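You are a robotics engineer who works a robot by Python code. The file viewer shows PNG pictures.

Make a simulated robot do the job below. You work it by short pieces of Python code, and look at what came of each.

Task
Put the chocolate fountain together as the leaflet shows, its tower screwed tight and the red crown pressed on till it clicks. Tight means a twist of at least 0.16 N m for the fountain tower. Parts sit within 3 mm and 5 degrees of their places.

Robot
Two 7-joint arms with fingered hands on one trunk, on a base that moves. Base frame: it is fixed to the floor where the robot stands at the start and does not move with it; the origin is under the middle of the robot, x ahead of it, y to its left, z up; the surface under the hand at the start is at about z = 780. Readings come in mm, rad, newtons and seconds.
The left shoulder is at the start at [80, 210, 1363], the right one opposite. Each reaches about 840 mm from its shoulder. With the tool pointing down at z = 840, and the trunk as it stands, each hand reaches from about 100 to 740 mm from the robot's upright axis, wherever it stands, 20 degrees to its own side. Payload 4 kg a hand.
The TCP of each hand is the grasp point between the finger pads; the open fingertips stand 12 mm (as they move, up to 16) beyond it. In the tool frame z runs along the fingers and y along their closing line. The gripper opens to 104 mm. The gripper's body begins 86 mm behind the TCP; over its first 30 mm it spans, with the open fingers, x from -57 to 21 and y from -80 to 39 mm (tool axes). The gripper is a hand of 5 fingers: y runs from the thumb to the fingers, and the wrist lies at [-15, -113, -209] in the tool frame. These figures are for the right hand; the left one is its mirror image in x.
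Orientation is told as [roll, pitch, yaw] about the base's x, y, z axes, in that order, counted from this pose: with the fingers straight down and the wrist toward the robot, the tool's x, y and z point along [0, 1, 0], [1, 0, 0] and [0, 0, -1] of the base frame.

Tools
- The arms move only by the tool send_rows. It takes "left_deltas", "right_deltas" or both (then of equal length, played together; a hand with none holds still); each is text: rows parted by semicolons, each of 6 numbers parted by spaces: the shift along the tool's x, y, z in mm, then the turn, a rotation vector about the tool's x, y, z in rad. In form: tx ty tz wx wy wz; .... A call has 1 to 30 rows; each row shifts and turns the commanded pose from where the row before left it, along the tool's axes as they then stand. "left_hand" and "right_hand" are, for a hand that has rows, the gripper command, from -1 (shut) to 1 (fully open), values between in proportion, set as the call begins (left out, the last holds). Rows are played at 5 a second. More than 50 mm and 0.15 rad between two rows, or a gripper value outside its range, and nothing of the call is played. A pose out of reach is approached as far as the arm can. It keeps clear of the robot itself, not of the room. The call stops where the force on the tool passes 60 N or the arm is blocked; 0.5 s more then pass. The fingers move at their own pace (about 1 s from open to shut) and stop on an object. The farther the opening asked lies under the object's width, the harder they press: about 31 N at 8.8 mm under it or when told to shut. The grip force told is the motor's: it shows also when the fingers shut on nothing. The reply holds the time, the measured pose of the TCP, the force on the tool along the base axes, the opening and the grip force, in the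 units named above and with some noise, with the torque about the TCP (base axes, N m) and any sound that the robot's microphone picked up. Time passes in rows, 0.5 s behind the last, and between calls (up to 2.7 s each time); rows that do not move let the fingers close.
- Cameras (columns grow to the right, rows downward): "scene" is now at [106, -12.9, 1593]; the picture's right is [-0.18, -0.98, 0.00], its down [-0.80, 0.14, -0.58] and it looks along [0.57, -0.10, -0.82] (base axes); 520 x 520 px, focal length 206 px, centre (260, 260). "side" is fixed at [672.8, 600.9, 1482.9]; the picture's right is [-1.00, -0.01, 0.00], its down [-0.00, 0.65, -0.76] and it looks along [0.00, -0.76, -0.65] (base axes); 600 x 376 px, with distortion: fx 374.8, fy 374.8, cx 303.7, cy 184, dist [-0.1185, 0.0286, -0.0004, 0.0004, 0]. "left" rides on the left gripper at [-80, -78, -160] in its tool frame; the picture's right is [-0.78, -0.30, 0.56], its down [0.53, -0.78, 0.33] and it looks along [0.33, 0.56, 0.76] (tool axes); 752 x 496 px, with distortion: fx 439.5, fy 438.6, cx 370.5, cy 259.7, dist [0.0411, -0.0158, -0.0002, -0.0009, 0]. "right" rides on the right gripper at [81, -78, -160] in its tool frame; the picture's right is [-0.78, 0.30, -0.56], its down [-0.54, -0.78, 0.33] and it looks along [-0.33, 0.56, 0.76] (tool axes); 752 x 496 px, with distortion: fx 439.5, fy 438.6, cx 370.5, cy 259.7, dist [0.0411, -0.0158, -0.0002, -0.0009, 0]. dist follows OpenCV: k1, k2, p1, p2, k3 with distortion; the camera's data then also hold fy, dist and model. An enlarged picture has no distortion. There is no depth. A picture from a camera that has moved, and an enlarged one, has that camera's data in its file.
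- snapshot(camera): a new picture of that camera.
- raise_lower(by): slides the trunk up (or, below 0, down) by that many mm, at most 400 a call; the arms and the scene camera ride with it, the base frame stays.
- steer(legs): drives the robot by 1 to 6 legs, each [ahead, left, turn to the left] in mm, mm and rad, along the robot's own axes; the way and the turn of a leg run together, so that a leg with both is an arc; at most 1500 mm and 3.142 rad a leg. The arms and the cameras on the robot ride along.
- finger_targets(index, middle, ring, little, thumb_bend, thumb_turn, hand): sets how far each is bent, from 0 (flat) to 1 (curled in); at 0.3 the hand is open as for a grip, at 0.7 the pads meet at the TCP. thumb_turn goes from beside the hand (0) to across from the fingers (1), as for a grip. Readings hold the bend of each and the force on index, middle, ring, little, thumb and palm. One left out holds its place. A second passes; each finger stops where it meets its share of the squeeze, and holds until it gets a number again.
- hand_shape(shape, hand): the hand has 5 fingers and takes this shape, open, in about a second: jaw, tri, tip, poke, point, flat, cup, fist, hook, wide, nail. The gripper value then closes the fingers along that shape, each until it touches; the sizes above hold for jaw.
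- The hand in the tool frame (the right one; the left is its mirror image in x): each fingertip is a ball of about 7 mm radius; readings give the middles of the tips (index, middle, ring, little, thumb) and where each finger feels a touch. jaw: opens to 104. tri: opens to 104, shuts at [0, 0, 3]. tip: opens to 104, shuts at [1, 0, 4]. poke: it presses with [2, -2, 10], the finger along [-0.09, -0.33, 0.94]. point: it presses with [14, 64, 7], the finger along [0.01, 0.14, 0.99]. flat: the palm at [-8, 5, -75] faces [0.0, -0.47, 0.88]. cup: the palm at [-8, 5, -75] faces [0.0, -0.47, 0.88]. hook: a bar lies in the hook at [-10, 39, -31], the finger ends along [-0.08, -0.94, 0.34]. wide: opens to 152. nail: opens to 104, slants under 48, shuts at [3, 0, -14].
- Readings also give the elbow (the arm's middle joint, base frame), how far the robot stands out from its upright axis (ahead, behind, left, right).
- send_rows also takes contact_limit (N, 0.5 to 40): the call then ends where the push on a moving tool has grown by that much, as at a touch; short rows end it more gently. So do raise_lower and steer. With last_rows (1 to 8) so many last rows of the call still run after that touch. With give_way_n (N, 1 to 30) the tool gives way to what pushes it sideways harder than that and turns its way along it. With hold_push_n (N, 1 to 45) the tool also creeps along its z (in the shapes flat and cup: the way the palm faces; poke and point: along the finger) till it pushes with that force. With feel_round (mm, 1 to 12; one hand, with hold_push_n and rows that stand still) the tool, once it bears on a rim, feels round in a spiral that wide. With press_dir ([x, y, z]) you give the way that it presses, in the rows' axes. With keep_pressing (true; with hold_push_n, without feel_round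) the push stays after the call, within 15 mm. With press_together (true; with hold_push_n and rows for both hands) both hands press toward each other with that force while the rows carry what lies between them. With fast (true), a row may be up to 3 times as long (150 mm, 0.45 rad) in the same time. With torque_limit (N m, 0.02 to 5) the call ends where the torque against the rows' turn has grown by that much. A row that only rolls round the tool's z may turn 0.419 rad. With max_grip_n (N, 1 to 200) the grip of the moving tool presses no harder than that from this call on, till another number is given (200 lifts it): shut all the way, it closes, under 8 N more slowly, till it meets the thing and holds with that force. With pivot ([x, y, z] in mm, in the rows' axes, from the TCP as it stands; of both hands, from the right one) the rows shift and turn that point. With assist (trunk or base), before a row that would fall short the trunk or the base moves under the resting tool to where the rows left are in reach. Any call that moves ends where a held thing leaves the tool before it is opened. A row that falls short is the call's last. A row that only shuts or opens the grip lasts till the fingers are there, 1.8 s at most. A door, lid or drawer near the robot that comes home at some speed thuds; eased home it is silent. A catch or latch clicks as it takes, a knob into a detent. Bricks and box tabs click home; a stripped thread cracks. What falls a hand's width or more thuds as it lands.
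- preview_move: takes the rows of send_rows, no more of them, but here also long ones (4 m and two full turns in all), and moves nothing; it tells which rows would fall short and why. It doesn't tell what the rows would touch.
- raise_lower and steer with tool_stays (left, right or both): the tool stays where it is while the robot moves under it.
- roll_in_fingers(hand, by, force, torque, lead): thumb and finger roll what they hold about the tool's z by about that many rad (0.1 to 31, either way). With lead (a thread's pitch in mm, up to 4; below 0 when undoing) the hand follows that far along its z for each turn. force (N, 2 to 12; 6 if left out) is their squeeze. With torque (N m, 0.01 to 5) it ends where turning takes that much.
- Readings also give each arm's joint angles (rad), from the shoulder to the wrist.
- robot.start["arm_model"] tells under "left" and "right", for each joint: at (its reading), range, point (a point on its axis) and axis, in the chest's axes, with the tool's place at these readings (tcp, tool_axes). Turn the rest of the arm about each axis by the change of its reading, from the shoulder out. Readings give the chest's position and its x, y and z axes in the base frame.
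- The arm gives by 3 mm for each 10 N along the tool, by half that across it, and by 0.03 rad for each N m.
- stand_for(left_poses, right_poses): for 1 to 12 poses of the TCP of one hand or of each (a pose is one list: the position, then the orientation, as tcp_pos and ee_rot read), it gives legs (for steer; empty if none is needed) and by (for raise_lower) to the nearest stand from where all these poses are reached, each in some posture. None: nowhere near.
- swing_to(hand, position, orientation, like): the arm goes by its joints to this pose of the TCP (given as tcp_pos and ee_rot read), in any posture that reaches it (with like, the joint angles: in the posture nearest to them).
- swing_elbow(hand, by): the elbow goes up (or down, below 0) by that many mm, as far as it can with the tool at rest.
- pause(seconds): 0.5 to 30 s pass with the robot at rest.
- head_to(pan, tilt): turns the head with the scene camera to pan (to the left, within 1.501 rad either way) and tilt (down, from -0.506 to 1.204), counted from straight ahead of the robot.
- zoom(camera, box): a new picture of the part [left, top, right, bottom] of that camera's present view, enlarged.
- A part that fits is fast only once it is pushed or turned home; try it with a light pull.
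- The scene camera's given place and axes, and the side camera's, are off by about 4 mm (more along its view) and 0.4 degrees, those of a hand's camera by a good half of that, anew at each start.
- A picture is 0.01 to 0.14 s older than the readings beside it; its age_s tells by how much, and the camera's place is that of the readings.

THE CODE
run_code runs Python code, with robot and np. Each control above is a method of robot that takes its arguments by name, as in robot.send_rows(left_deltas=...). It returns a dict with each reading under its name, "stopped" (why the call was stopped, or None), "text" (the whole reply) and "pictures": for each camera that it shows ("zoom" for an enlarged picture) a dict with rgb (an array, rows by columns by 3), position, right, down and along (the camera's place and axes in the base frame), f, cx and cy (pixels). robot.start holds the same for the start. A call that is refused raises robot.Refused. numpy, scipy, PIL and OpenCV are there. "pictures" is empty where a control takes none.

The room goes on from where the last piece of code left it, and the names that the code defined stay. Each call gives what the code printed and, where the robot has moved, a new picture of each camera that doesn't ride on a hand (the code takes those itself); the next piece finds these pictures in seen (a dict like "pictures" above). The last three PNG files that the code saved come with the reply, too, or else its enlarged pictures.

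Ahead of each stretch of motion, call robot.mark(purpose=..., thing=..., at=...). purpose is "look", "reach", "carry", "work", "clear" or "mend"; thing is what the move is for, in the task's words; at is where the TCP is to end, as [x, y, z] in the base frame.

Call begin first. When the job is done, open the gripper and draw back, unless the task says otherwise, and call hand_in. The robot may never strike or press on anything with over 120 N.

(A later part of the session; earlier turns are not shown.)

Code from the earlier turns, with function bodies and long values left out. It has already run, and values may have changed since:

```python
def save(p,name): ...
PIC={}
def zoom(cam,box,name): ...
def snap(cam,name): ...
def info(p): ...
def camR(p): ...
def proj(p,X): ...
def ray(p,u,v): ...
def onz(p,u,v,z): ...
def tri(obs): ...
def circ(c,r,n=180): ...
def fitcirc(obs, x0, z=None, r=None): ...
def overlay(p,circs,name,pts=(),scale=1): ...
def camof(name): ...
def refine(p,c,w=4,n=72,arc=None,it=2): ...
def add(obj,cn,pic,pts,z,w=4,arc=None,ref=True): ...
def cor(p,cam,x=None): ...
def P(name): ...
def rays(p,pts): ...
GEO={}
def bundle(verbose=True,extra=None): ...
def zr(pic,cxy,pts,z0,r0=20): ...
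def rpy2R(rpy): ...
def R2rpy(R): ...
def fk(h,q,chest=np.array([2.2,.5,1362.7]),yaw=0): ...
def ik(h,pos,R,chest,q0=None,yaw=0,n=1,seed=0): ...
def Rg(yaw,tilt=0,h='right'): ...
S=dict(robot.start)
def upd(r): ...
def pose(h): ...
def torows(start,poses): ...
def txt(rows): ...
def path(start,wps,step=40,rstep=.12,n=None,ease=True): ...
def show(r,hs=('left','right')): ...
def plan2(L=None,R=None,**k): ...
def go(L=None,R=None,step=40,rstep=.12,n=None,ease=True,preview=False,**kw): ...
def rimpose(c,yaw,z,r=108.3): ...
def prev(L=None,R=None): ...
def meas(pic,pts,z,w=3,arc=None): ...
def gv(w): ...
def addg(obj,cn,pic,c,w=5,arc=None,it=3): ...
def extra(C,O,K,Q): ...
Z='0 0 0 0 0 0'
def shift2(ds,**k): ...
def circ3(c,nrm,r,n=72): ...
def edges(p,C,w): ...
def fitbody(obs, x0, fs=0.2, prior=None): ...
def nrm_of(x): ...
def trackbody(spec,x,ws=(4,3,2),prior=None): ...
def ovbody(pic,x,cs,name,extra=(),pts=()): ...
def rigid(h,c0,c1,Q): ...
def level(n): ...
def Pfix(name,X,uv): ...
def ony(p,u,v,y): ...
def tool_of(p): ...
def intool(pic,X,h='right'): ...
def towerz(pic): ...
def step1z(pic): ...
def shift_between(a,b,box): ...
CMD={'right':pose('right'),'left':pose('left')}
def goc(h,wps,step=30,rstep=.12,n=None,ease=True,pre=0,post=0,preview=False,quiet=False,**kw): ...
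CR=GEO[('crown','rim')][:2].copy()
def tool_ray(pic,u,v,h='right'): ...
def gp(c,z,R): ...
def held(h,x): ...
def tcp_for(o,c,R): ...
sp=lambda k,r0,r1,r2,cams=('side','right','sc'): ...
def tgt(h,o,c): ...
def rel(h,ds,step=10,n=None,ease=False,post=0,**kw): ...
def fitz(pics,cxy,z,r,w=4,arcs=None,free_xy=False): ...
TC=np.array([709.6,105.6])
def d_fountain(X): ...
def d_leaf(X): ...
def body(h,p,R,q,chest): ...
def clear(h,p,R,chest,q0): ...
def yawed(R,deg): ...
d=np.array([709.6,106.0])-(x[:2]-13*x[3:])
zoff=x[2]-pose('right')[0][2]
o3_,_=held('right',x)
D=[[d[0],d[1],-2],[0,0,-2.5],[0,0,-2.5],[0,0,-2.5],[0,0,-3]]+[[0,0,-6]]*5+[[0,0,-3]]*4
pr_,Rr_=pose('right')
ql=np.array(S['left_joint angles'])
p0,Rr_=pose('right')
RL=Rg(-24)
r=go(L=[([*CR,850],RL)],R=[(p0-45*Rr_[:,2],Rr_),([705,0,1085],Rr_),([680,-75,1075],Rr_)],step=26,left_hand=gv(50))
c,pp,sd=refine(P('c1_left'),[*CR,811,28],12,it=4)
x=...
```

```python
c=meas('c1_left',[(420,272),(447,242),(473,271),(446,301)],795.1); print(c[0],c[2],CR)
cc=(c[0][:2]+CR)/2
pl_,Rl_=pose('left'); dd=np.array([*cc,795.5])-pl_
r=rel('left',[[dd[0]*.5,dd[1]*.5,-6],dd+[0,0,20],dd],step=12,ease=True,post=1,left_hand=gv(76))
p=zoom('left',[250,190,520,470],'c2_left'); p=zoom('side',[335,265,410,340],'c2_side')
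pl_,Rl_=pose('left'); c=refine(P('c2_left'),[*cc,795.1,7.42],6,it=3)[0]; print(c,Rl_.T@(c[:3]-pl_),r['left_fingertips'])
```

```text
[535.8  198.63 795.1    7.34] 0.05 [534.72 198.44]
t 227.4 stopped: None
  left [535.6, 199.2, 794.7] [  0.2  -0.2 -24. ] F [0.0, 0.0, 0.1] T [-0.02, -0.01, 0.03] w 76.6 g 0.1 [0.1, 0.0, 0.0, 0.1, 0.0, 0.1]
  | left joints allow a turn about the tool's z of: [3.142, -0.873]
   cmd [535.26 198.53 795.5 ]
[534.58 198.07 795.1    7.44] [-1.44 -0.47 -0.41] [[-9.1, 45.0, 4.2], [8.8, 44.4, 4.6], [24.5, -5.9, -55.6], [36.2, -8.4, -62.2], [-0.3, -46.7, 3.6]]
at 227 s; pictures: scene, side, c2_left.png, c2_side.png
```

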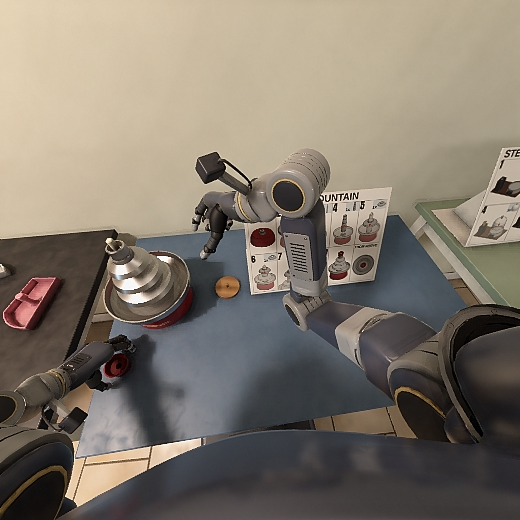

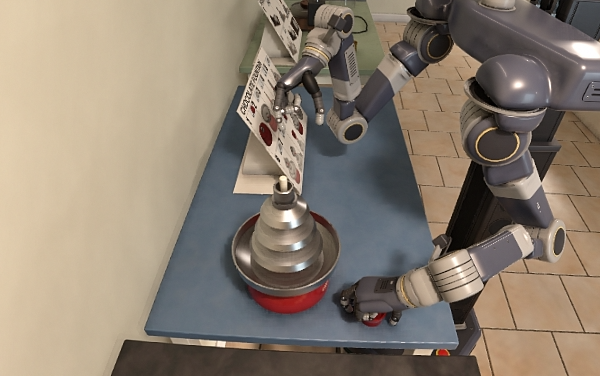

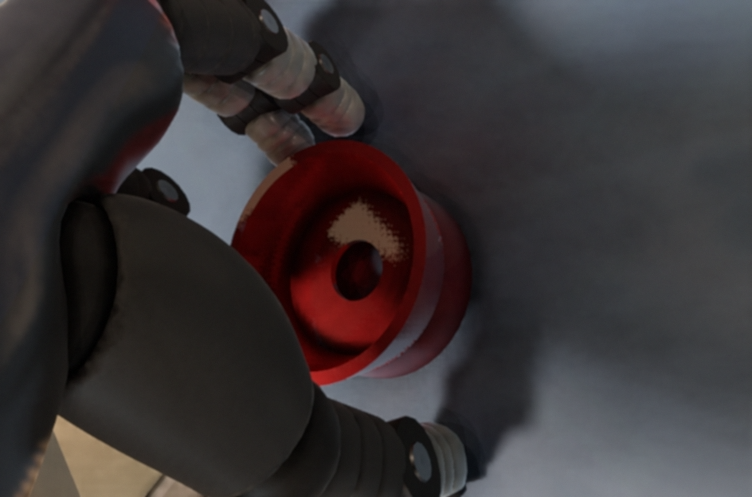

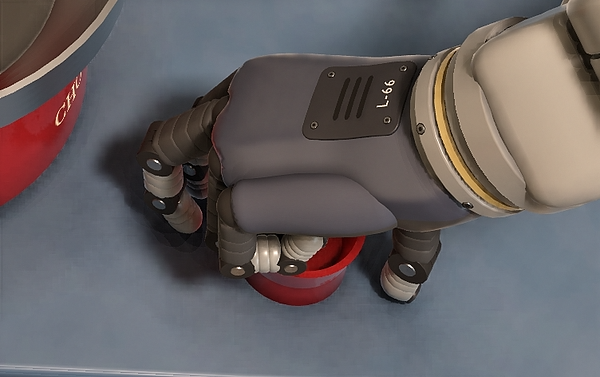

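```python
robot.mark(purpose="carry",thing="crown",at=[*TC,1072])
r=upd(robot.send_rows(left_deltas=Z,left_hand=-1,max_grip_n=200)); show(r,['left']); print(r['left_fingertips'])
p=zoom('left',[250,190,520,470],'c3_left')
if r['left_grip_width']>33 and r['left_grasp_force']>12:
    r=upd(robot.raise_lower(by=260,tool_stays='right')); show(r); print(r['chest position'],r['left_fingertips'],r['left_joint angles'])
    p=zoom('left',[250,190,520,470],'c4_left')
    pl_,Rl_=pose('left')
    prev(L=[([600,165,1115],RL),([*TC,1118],RL),([*TC,1060],RL)])
```

```text
t 229.3 stopped: None
  left [535.5, 199.0, 795.5] [  0.2  -0.2 -24. ] F [-1.2, 0.4, 1.3] T [-0.04, -0.03, 0.02] w 38.6 g 31.1 [10.2, 10.5, 0.0, 0.0, 20.9, 0.0]
  | left_mean force: [-0.05, -0.17, -0.01]
  | right_mean force: [-0.03, 0.15, -0.02]
  | left joints allow a turn about the tool's z of: [3.142, -0.873]
[[-9.4, 23.5, 3.8], [8.7, 25.5, 3.8], [24.4, -7.2, -57.7], [35.7, -7.9, -63.9], [-0.1, -30.6, 3.1]]
t 233.9 stopped: None
  left [535.6, 197.9, 1056.2] [  0.2  -0.2 -24. ] F [-0.5, 0.5, -0.2] T [-0.02, 0.02, 0.02] w 32.4 g 31.4 [16.1, 16.0, 0.0, 0.0, 31.0, 0.0]
  right [681.9, -73.5, 1073.8] [37.5  1.5 14. ] F [0.0, 0.5, -0.4] T [0.0, 0.02, 0.01] w 66.9 g 0.0 [0.0, 0.0, 0.1, 0.0, 0.1, 0.0]
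[280.2, -129.1, 1423.1] [[-9.0, 22.9, 4.9], [8.7, 23.0, 4.5], [25.0, -5.1, -64.9], [36.9, -5.3, -69.9], [0.7, -29.4, 2.8]] [-0.276, -0.572, 1.058, 2.15, 1.042, -1.435, -0.967]
every row is in reach
left fingertips at the last pose, as now bent (base frame): [[727.0, 89.0, 1054.0], [735.0, 105.0, 1054.0], [715.0, 132.0, 1123.0], [719.0, 143.0, 1128.0], [683.0, 120.0, 1056.0]]
at 234 s; pictures: scene, side, c3_left.png, c4_left.png
```

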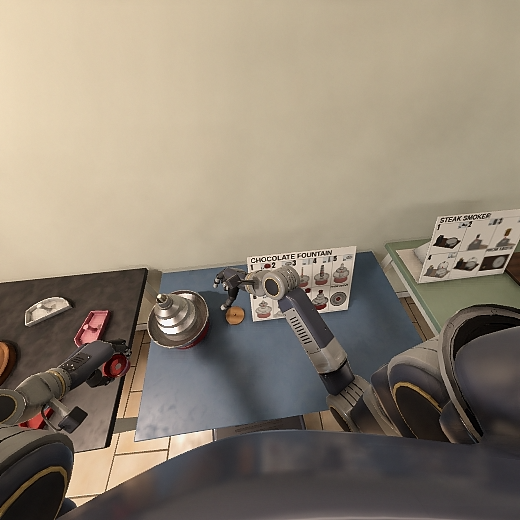

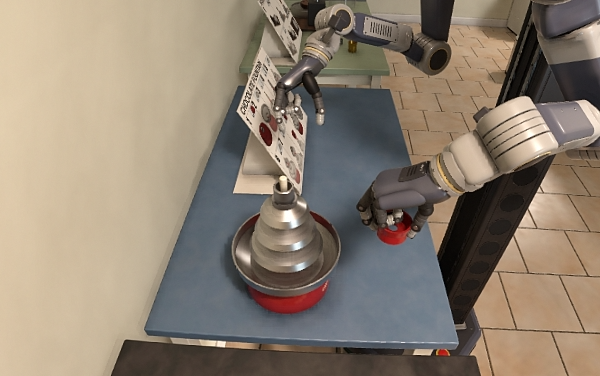

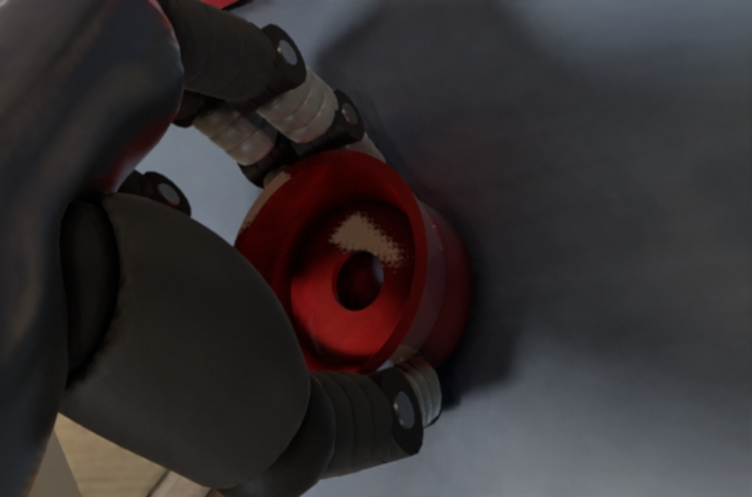

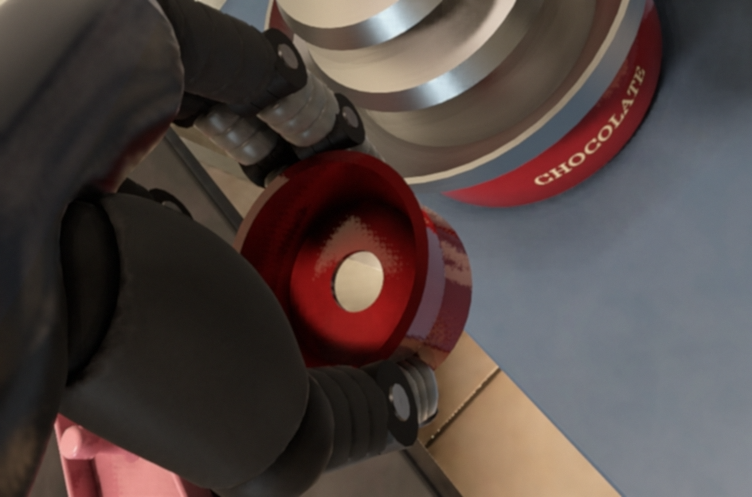

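```python
pl_,Rl_=pose('left'); c=meas('c4_left',[(333,282),(360,250),(383,280),(356,312)],pl_[2]-0.4); oc=Rl_.T@(c[0][:3]-pl_); print(c[0],oc)
CMD['left']=pose('left'); TT=np.array([709.6,105.8])
W=[tcp_for(oc,[595,168,1100],RL),tcp_for(oc,[680,122,1114],RL),tcp_for(oc,[*TT,1108],RL),tcp_for(oc,[*TT,1088],RL)]
r=goc('left',W,step=24,post=2)
p=zoom('left',[250,190,520,470],'c5_left'); p=zoom('scene',[135,270,185,320],'c5_sc'); p=zoom('side',[250,140,320,215],'c5_side'); PIC['c5_right']=robot.snapshot(camera='right')['pictures']['right']
```

```text
[ 533.19  199.96 1055.8     7.05] [ 0.9  -3.04  0.39]
t 236.8 stopped: None
  left [713.2, 106.1, 1088.1] [ -0.1   0.1 -23.9] F [0.1, -1.5, -0.5] T [-0.02, -0.01, -0.02] w 32.0 g 30.9 [14.5, 16.7, 0.0, 0.0, 32.4, 0.0]
  | left_mean force: [-0.14, 0.09, -0.83]
  | right_mean force: [0.05, 0.2, -0.41]
  | left joints allow a turn about the tool's z of: [0.698, -0.698]
   cmd [ 712.01  103.74 1088.39]
at 237 s; pictures: scene, side, c5_left.png, c5_sc.png, c5_side.png
```

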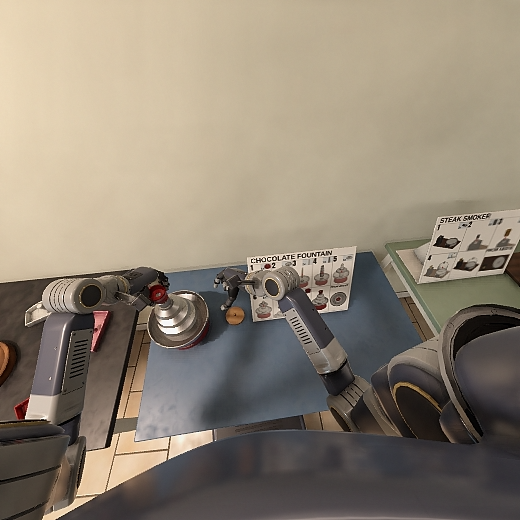

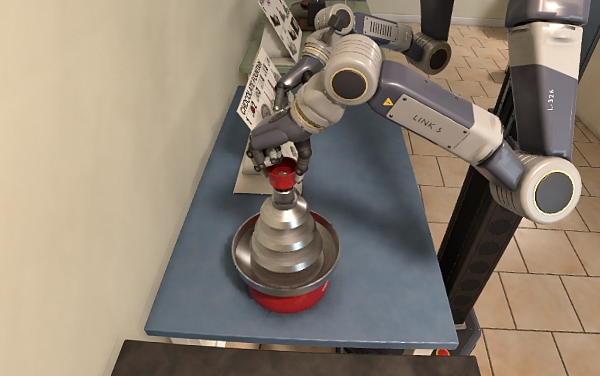

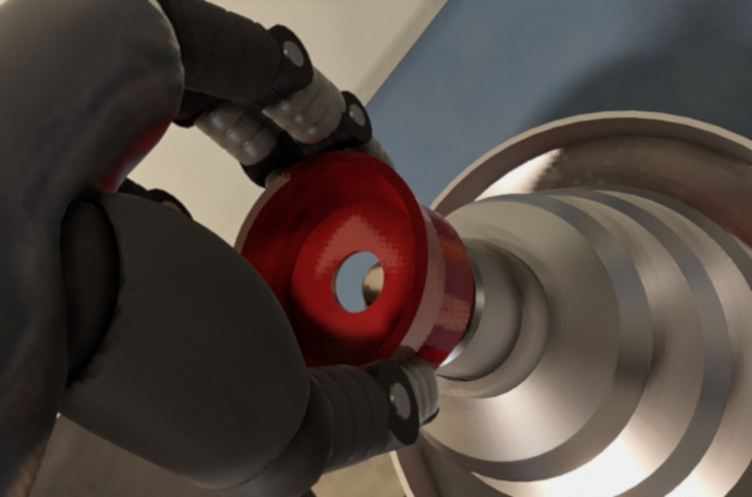

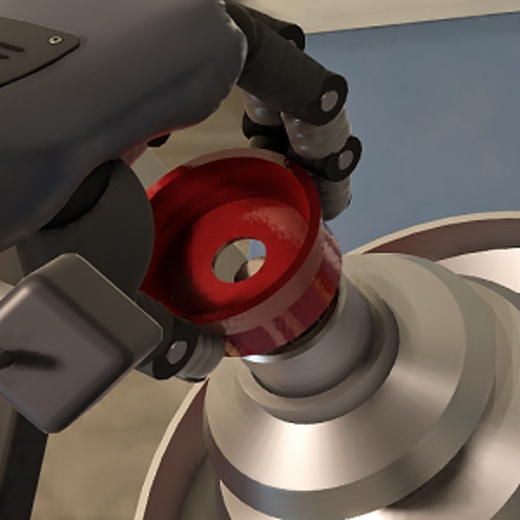

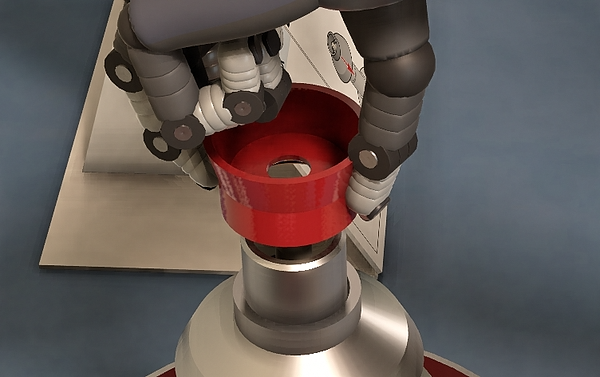

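```python
obs=[('c5_sc',0,7.42,[(211,264),(243,238),(266,255),(234,283)]),('c5_side',0,7.42,[(266,168),(288,155),(310,168)]),('c5_left',0,7.42,[(333,282),(360,250),(383,280),(356,312)]),
     ('c5_side',-16,23.6,[(226,222),(250,240),(288,247),(325,240),(352,220)]),('c5_sc',-16,23.6,[(240,356),(290,343),(330,305),(341,270)]),('c5_side',15.8,28,[(220,168),(280,184),(345,166),(325,89)]),('c5_sc',15.8,28,[(190,322),(250,307),(305,255),(322,205),(290,158)])]
xc,e=fitbody(obs,np.array([*TT,1088,0,0]),fs=.5); print(xc,e)
xc=trackbody([('c5_sc',0,7.42),('c5_side',0,7.42),('c5_side',-16,23.6),('c5_sc',-16,23.6),('c5_side',15.8,28),('c5_sc',15.8,28)],xc,ws=(2.5,2))
cs=[(0,7.42),(-16,23.6),(15.8,28)]
for c in ('side','left','sc'): ovbody('c5_'+c,xc,cs,'o_'+c,extra=[[*TT,1056,18.5],[*TT,1031.3,23]],pts=[[*TT,1078]])
```

```text
[ 710.21  106.21 1087.07    0.03   -0.  ] 0.4442883441479246
body [ 710.12  106.47 1086.8 ] tilt deg [ 0.51 -0.7 ] res 0.12
at 237 s; pictures: o_side.png, o_left.png, o_sc.png
```

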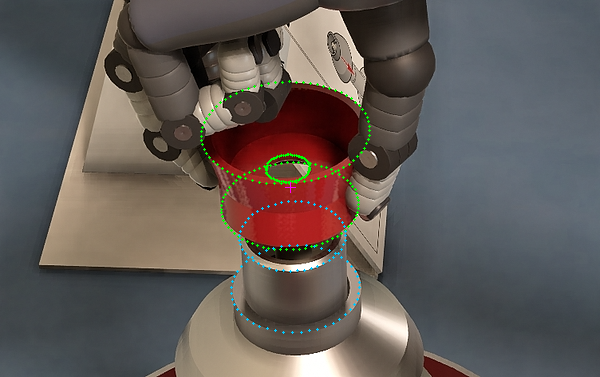

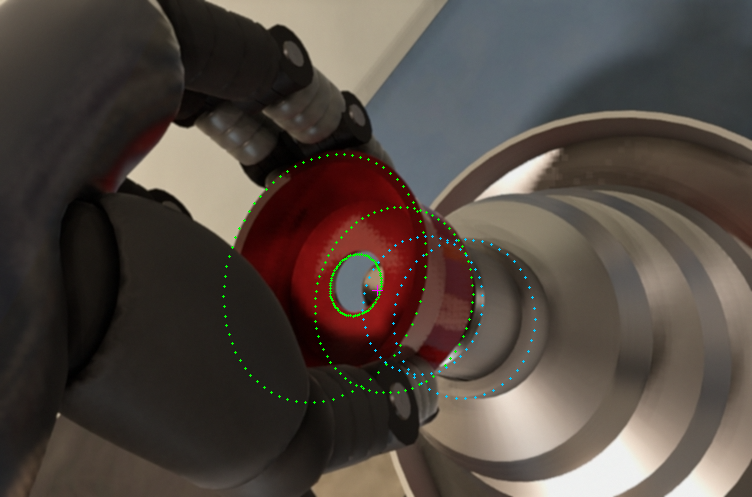

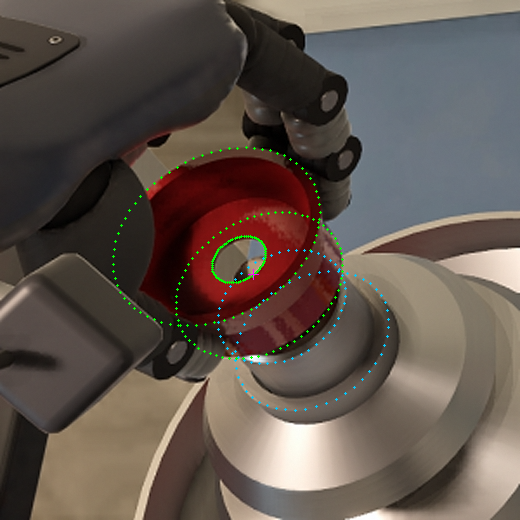

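```python
zc=xc[2]-pose('left')[0][2]; Rl_=pose('left')[1]
D=[[-0.9,-0.5,-2],[0,0,-2],[0,0,-2],[0,0,-2]]+[[0,0,-2.5]]*9
r=upd(robot.send_rows(left_deltas=txt([np.r_[Rl_.T@np.array(v),0,0,0] for v in D]),contact_limit=5)); show(r,['left']); print('floor z',r['left_tcp_pos'][2]+zc, r['left_fingertips'])
p=zoom('left',[250,190,520,470],'c6_left'); p=zoom('scene',[138,275,188,325],'c6_sc'); p=zoom('side',[250,150,320,225],'c6_side')
pl_,Rl_=pose('left')
csp=lambda k:[(k+'_sc',0,7.42),(k+'_side',-16,23.6),(k+'_sc',-16,23.6),(k+'_side',15.8,28),(k+'_sc',15.8,28)]
xc=trackbody(csp('c6'),np.array([709.3,106,pl_[2]+zc,0,0]),ws=(4,2.5,2))
```

```text
t 239.9 stopped: stopped in row 13 (left hand): the force on the tool changed by as much as was asked; the commanded pose now lies on the row's line, as far along as the tool got
  left [710.7, 105.2, 1062.2] [ -0.2  -0.2 -24.1] F [-0.7, -0.5, -2.9] T [-0.1, -0.19, -0.1] w 31.5 g 31.3 [15.3, 16.4, 0.0, 0.1, 31.6, 0.0]
  | left joints allow a turn about the tool's z of: [0.698, -4.189]
  | heard: snap
  | stopped in row 13 (left hand): the force on the tool changed by as much as was asked; the commanded pose now lies on the row's line, as far along as the tool got
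floor z 1060.89920670789 [[-10.0, 21.7, 4.7], [8.7, 23.0, 4.5], [25.0, -5.1, -64.9], [36.9, -5.3, -69.9], [-0.3, -29.6, 2.9]]
body [ 709.74  105.53 1061.72] tilt deg [-0.01 -0.  ] res 0.13
at 240 s; pictures: scene, side, c6_left.png, c6_sc.png, c6_side.png
```

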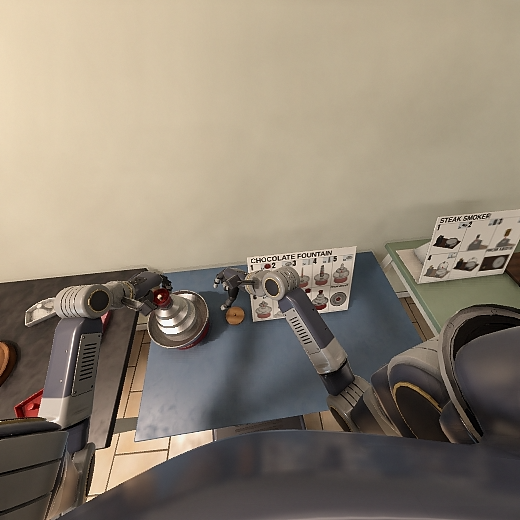

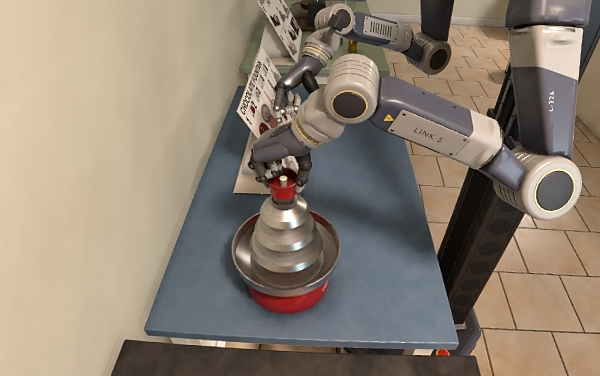

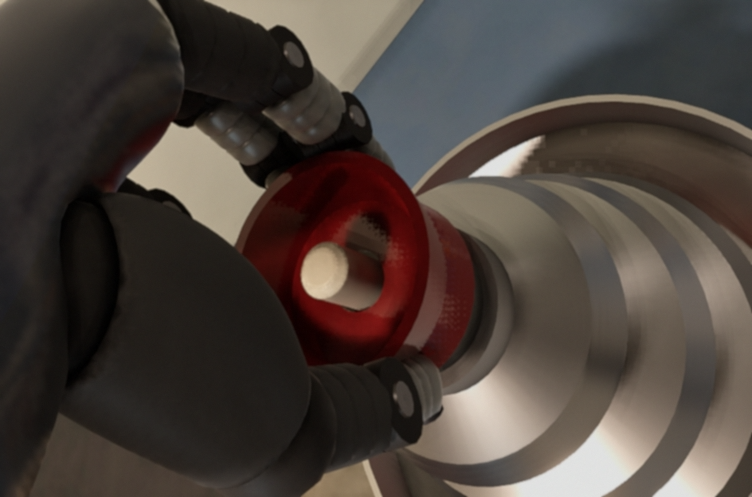

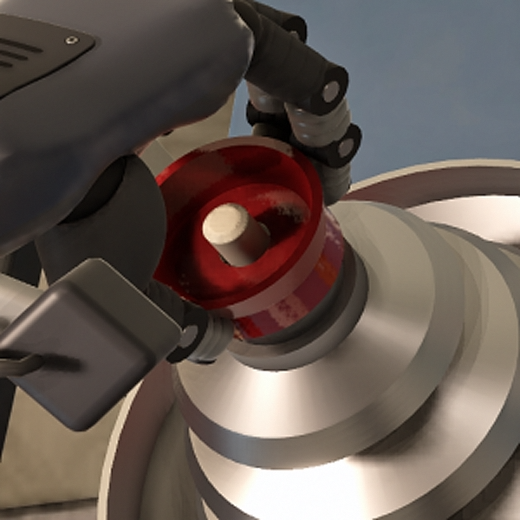

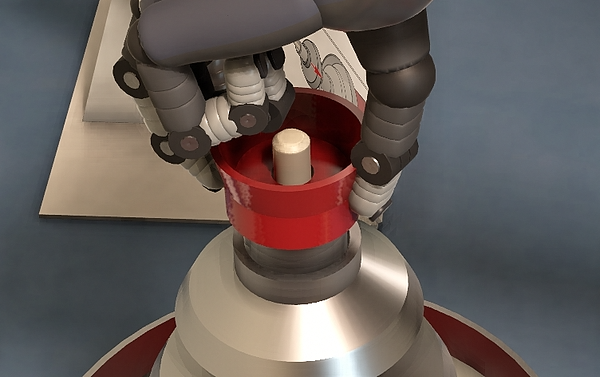

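```python
robot.mark(purpose="work",thing="crown",at=[710.5,105.2,1061])
r=upd(robot.send_rows(left_deltas='; '.join(['0 0 1 0 0 0']*4+[Z]*3),contact_limit=14)); show(r,['left'])
z_press=r['left_tcp_pos'][2]
r=upd(robot.send_rows(left_deltas='; '.join(['0 0 -1 0 0 0']*3+[Z]*2))); show(r,['left'])
for k in range(3):
    if r.get('left_mean force',r['left_contact_force'])[2]<-3: break
    r=upd(robot.send_rows(left_deltas='; '.join(['0 0 -0.9 0 0 0']+[Z]*3))); show(r,['left'])
p=zoom('scene',[138,275,188,325],'c7_sc'); p=zoom('side',[250,150,320,225],'c7_side')
xc=trackbody(csp('c7'),xc.copy(),ws=(4,2.5,2))
```

```text
t 241.4 stopped: None
  left [710.5, 105.1, 1061.8] [ -0.2  -0.3 -24.1] F [-1.1, -0.1, 7.9] T [-0.1, -0.04, -0.11] w 31.8 g 31.4 [15.6, 17.3, 0.0, 0.0, 32.2, 0.0]
  | left_mean force: [-0.23, -0.34, 7.54]
  | right_mean force: [0.11, -0.4, 0.0]
  | left joints allow a turn about the tool's z of: [0.698, -4.189]
t 242.5 stopped: None
  left [710.5, 104.9, 1062.0] [ -0.2  -0.2 -24.1] F [-0.9, 0.4, 1.3] T [-0.09, -0.13, -0.09] w 31.5 g 31.2 [15.5, 17.4, 0.0, 0.1, 32.3, 0.0]
  | left_mean force: [-0.28, -0.07, 1.99]
  | right_mean force: [-0.16, -0.42, 0.35]
  | left joints allow a turn about the tool's z of: [0.698, -4.189]
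t 243.4 stopped: None
  left [710.4, 104.9, 1062.1] [ -0.3  -0.2 -24.1] F [0.6, -0.8, -2.3] T [-0.08, -0.15, -0.1] w 31.5 g 30.9 [15.5, 17.5, 0.0, 0.0, 31.7, 0.1]
  | left_mean force: [1.03, -0.18, -0.91]
  | right_mean force: [0.31, -0.16, 0.08]
  | left joints allow a turn about the tool's z of: [0.698, -4.189]
t 244.3 stopped: None
  left [710.6, 104.9, 1062.3] [ -0.3  -0.2 -24.1] F [-0.7, -0.7, -4.0] T [-0.11, -0.22, -0.1] w 31.3 g 30.8 [15.2, 16.7, 0.1, 0.1, 32.0, 0.0]
  | left_mean force: [-1.04, -0.02, -4.19]
  | right_mean force: [0.51, -0.03, 0.12]
  | left joints allow a turn about the tool's z of: [0.698, -4.189]
body [ 709.81  105.41 1061.71] tilt deg [-0.58  0.42] res 0.11
at 244 s; pictures: scene, side, c7_sc.png, c7_side.png
```

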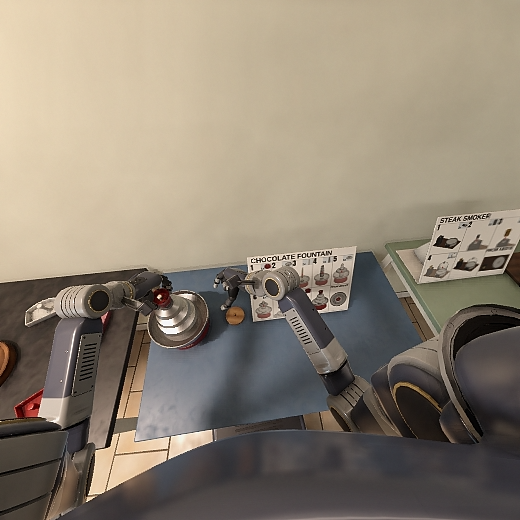

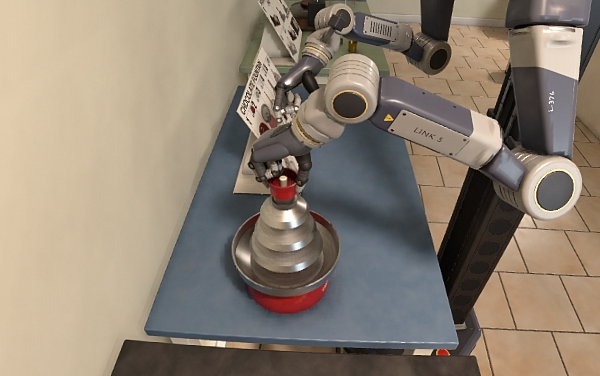

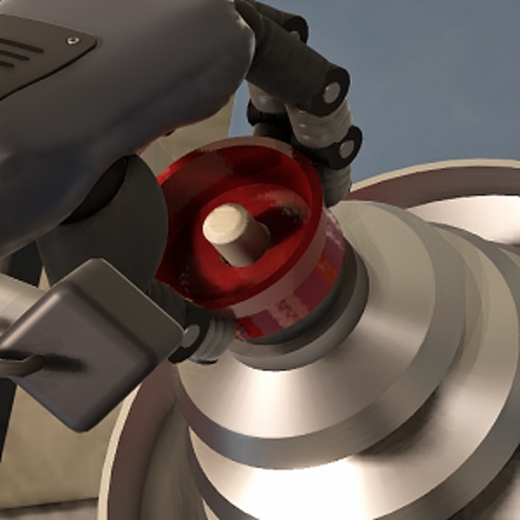

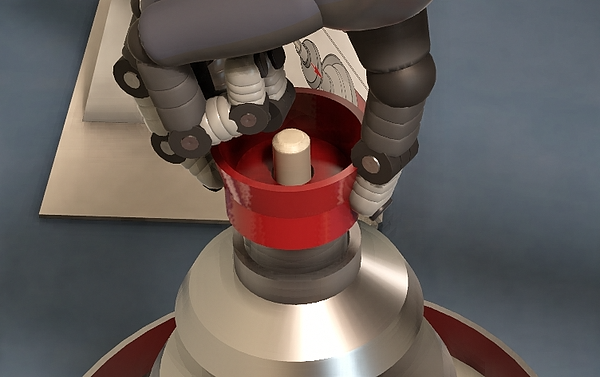

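```python
robot.mark(purpose="clear",thing="crown",at=[540,215,1130])
r=upd(robot.send_rows(left_deltas='0 0 1.3 0 0 0; '+'; '.join([Z]*3),left_hand=gv(84))); show(r,['left'])
pl_,Rl_=pose('left'); pr_,Rr_=pose('right')
r=go(L=[(pl_+[0,0,52],Rl_),([650,150,1140],Rl_),([560,215,1120],Rl_)],R=[([600,-150,1090],Rr_)],step=28,right_hand=1)
p=zoom('side',[215,160,360,325],'f_side'); p=zoom('scene',[135,280,255,365],'f_sc'); p=snap('left','f_left')
```

```text
t 245.6 stopped: None
  left [710.4, 105.6, 1061.9] [ -0.1   0.1 -23.9] F [0.8, -0.1, 0.3] T [-0.01, -0.03, 0.03] w 85.0 g 0.0 [0.0, 0.0, 0.0, 0.0, 0.1, 0.0]
  | left_mean force: [-0.14, -0.1, -0.32]
  | right_mean force: [0.05, -0.19, -0.31]
  | left joints allow a turn about the tool's z of: [0.698, -4.189]
t 248.9 stopped: None
  left [562.4, 215.1, 1120.8] [ -0.1   0.1 -23.9] F [1.1, -0.1, 0.1] T [0.0, 0.01, -0.01] w 84.6 g 0.1 [0.1, 0.0, 0.0, 0.0, 0.1, 0.0]
  right [599.3, -149.9, 1090.0] [37.5  1.5 14.1] F [-0.2, -0.8, 0.6] T [0.01, 0.01, 0.03] w 97.2 g 0.1 [0.0, 0.0, 0.0, 0.0, 0.1, 0.0]
  | left joints allow a turn about the tool's z of: [1.92, -1.92]
  | right joints allow a turn about the tool's z of: [1.047, -1.745]
at 251 s; pictures: scene, side, f_side.png, f_sc.png, f_left.png
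```

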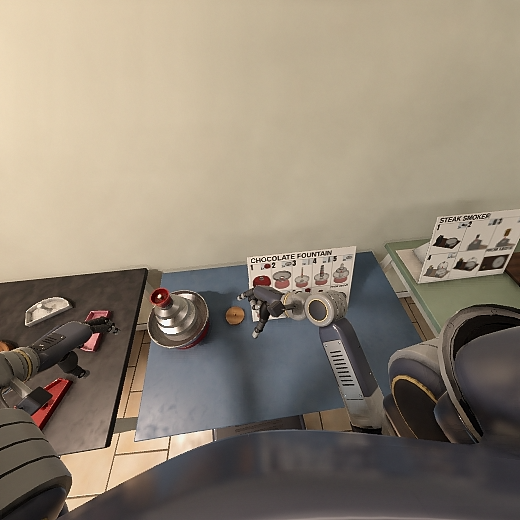

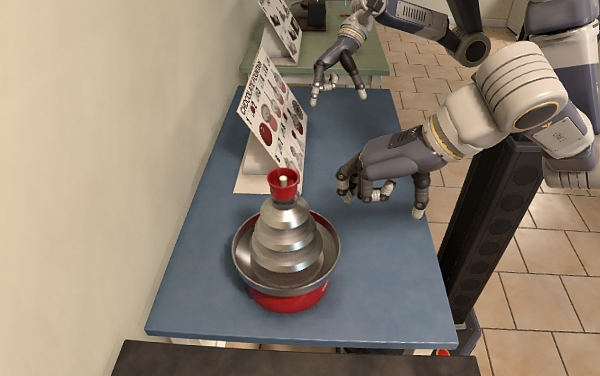

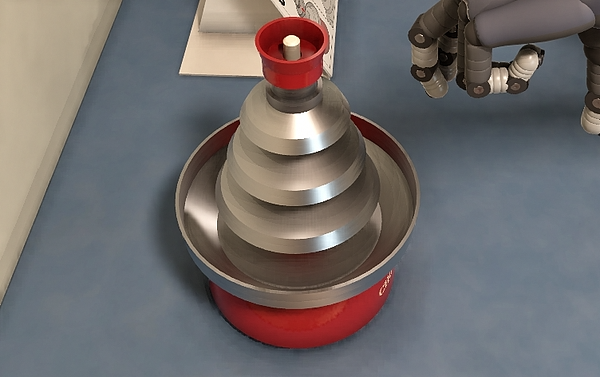

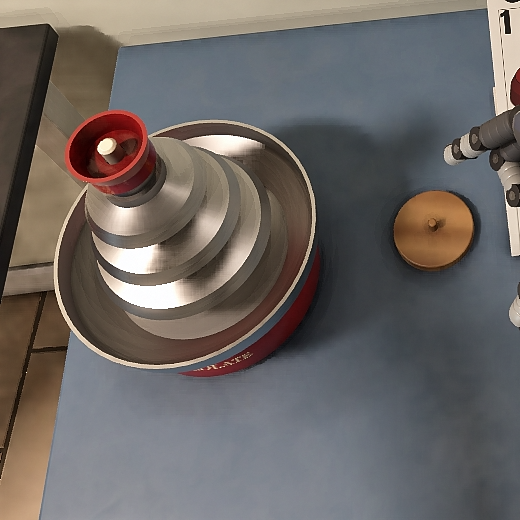

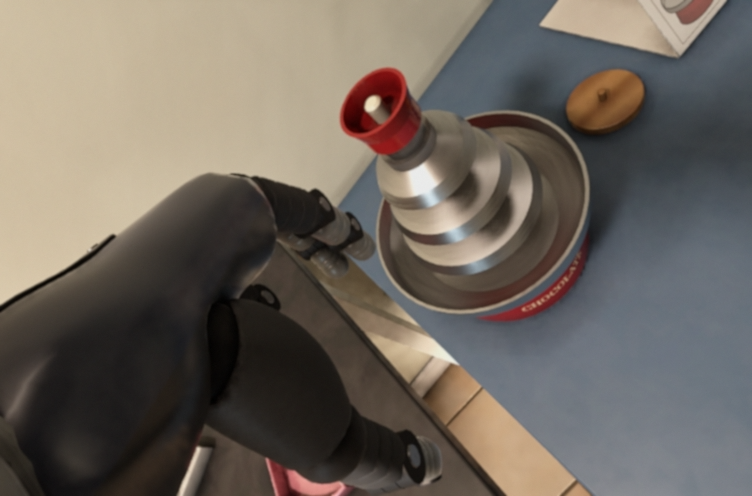

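```python
p=zoom('scene',[140,280,215,355],'g_sc'); p=zoom('side',[225,160,350,320],'g_side')
for nm,z,rr in (('basin rim',903.3,110),('t1',919.6,68),('t2',964,54),('t3',1009.3,40),('crown rim',1077.5,28)):
    print(nm,end=' '); trackbody([('g_sc',0,rr),('g_side',0,rr)],np.array([709.6,105.4,z,0,0]),ws=(3,2))
print('stand',refine(P('f_sc'),[722,-99,792,38.5],4,it=3)[0])
overlay(P('f_side'),[],'o1',pts=[GEO['leafBL'],[709.6,105.5,1078]])
p=zoom('scene',[245,243,362,325],'g_leaf')
```

```text
basin rim body [709.82 104.88 901.84] tilt deg [0.05 0.04] res 0.1
t1 body [709.75 105.7  919.47] tilt deg [0.04 0.26] res 0.11
t2 body [709.53 105.93 964.37] tilt deg [0.05 0.01] res 0.17
t3 body [ 709.22  105.95 1009.53] tilt deg [-0.35  0.35] res 0.12
crown rim body [ 709.59  105.66 1077.45] tilt deg [0.05 0.17] res 0.12
stand [721.34 -99.43 792.    39.46]
at 255 s; pictures: g_side.png, o1.png, g_leaf.png
```

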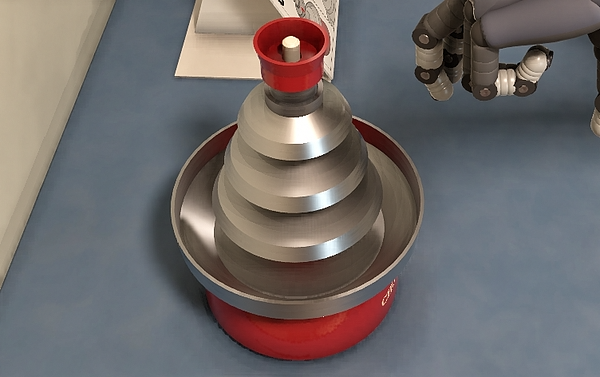

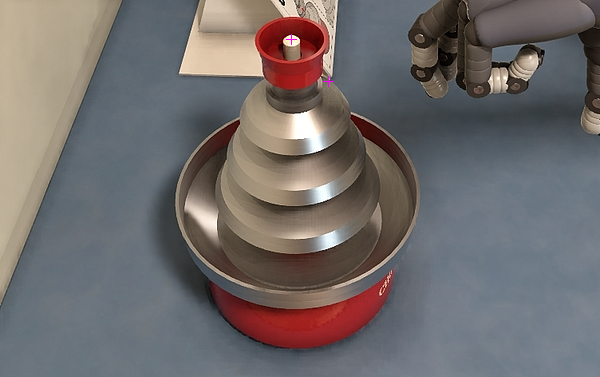

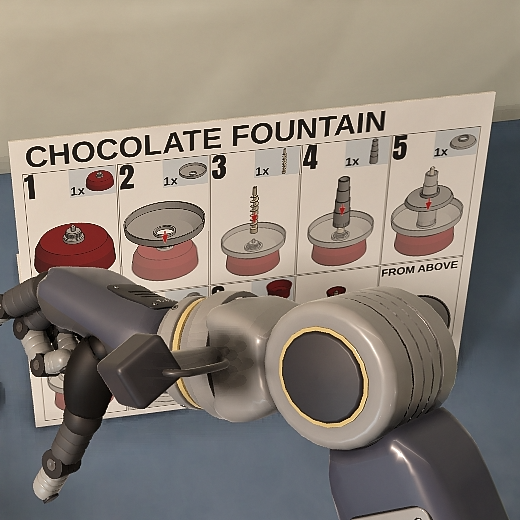

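Request:
hand_in()

```text
Handed in.
```

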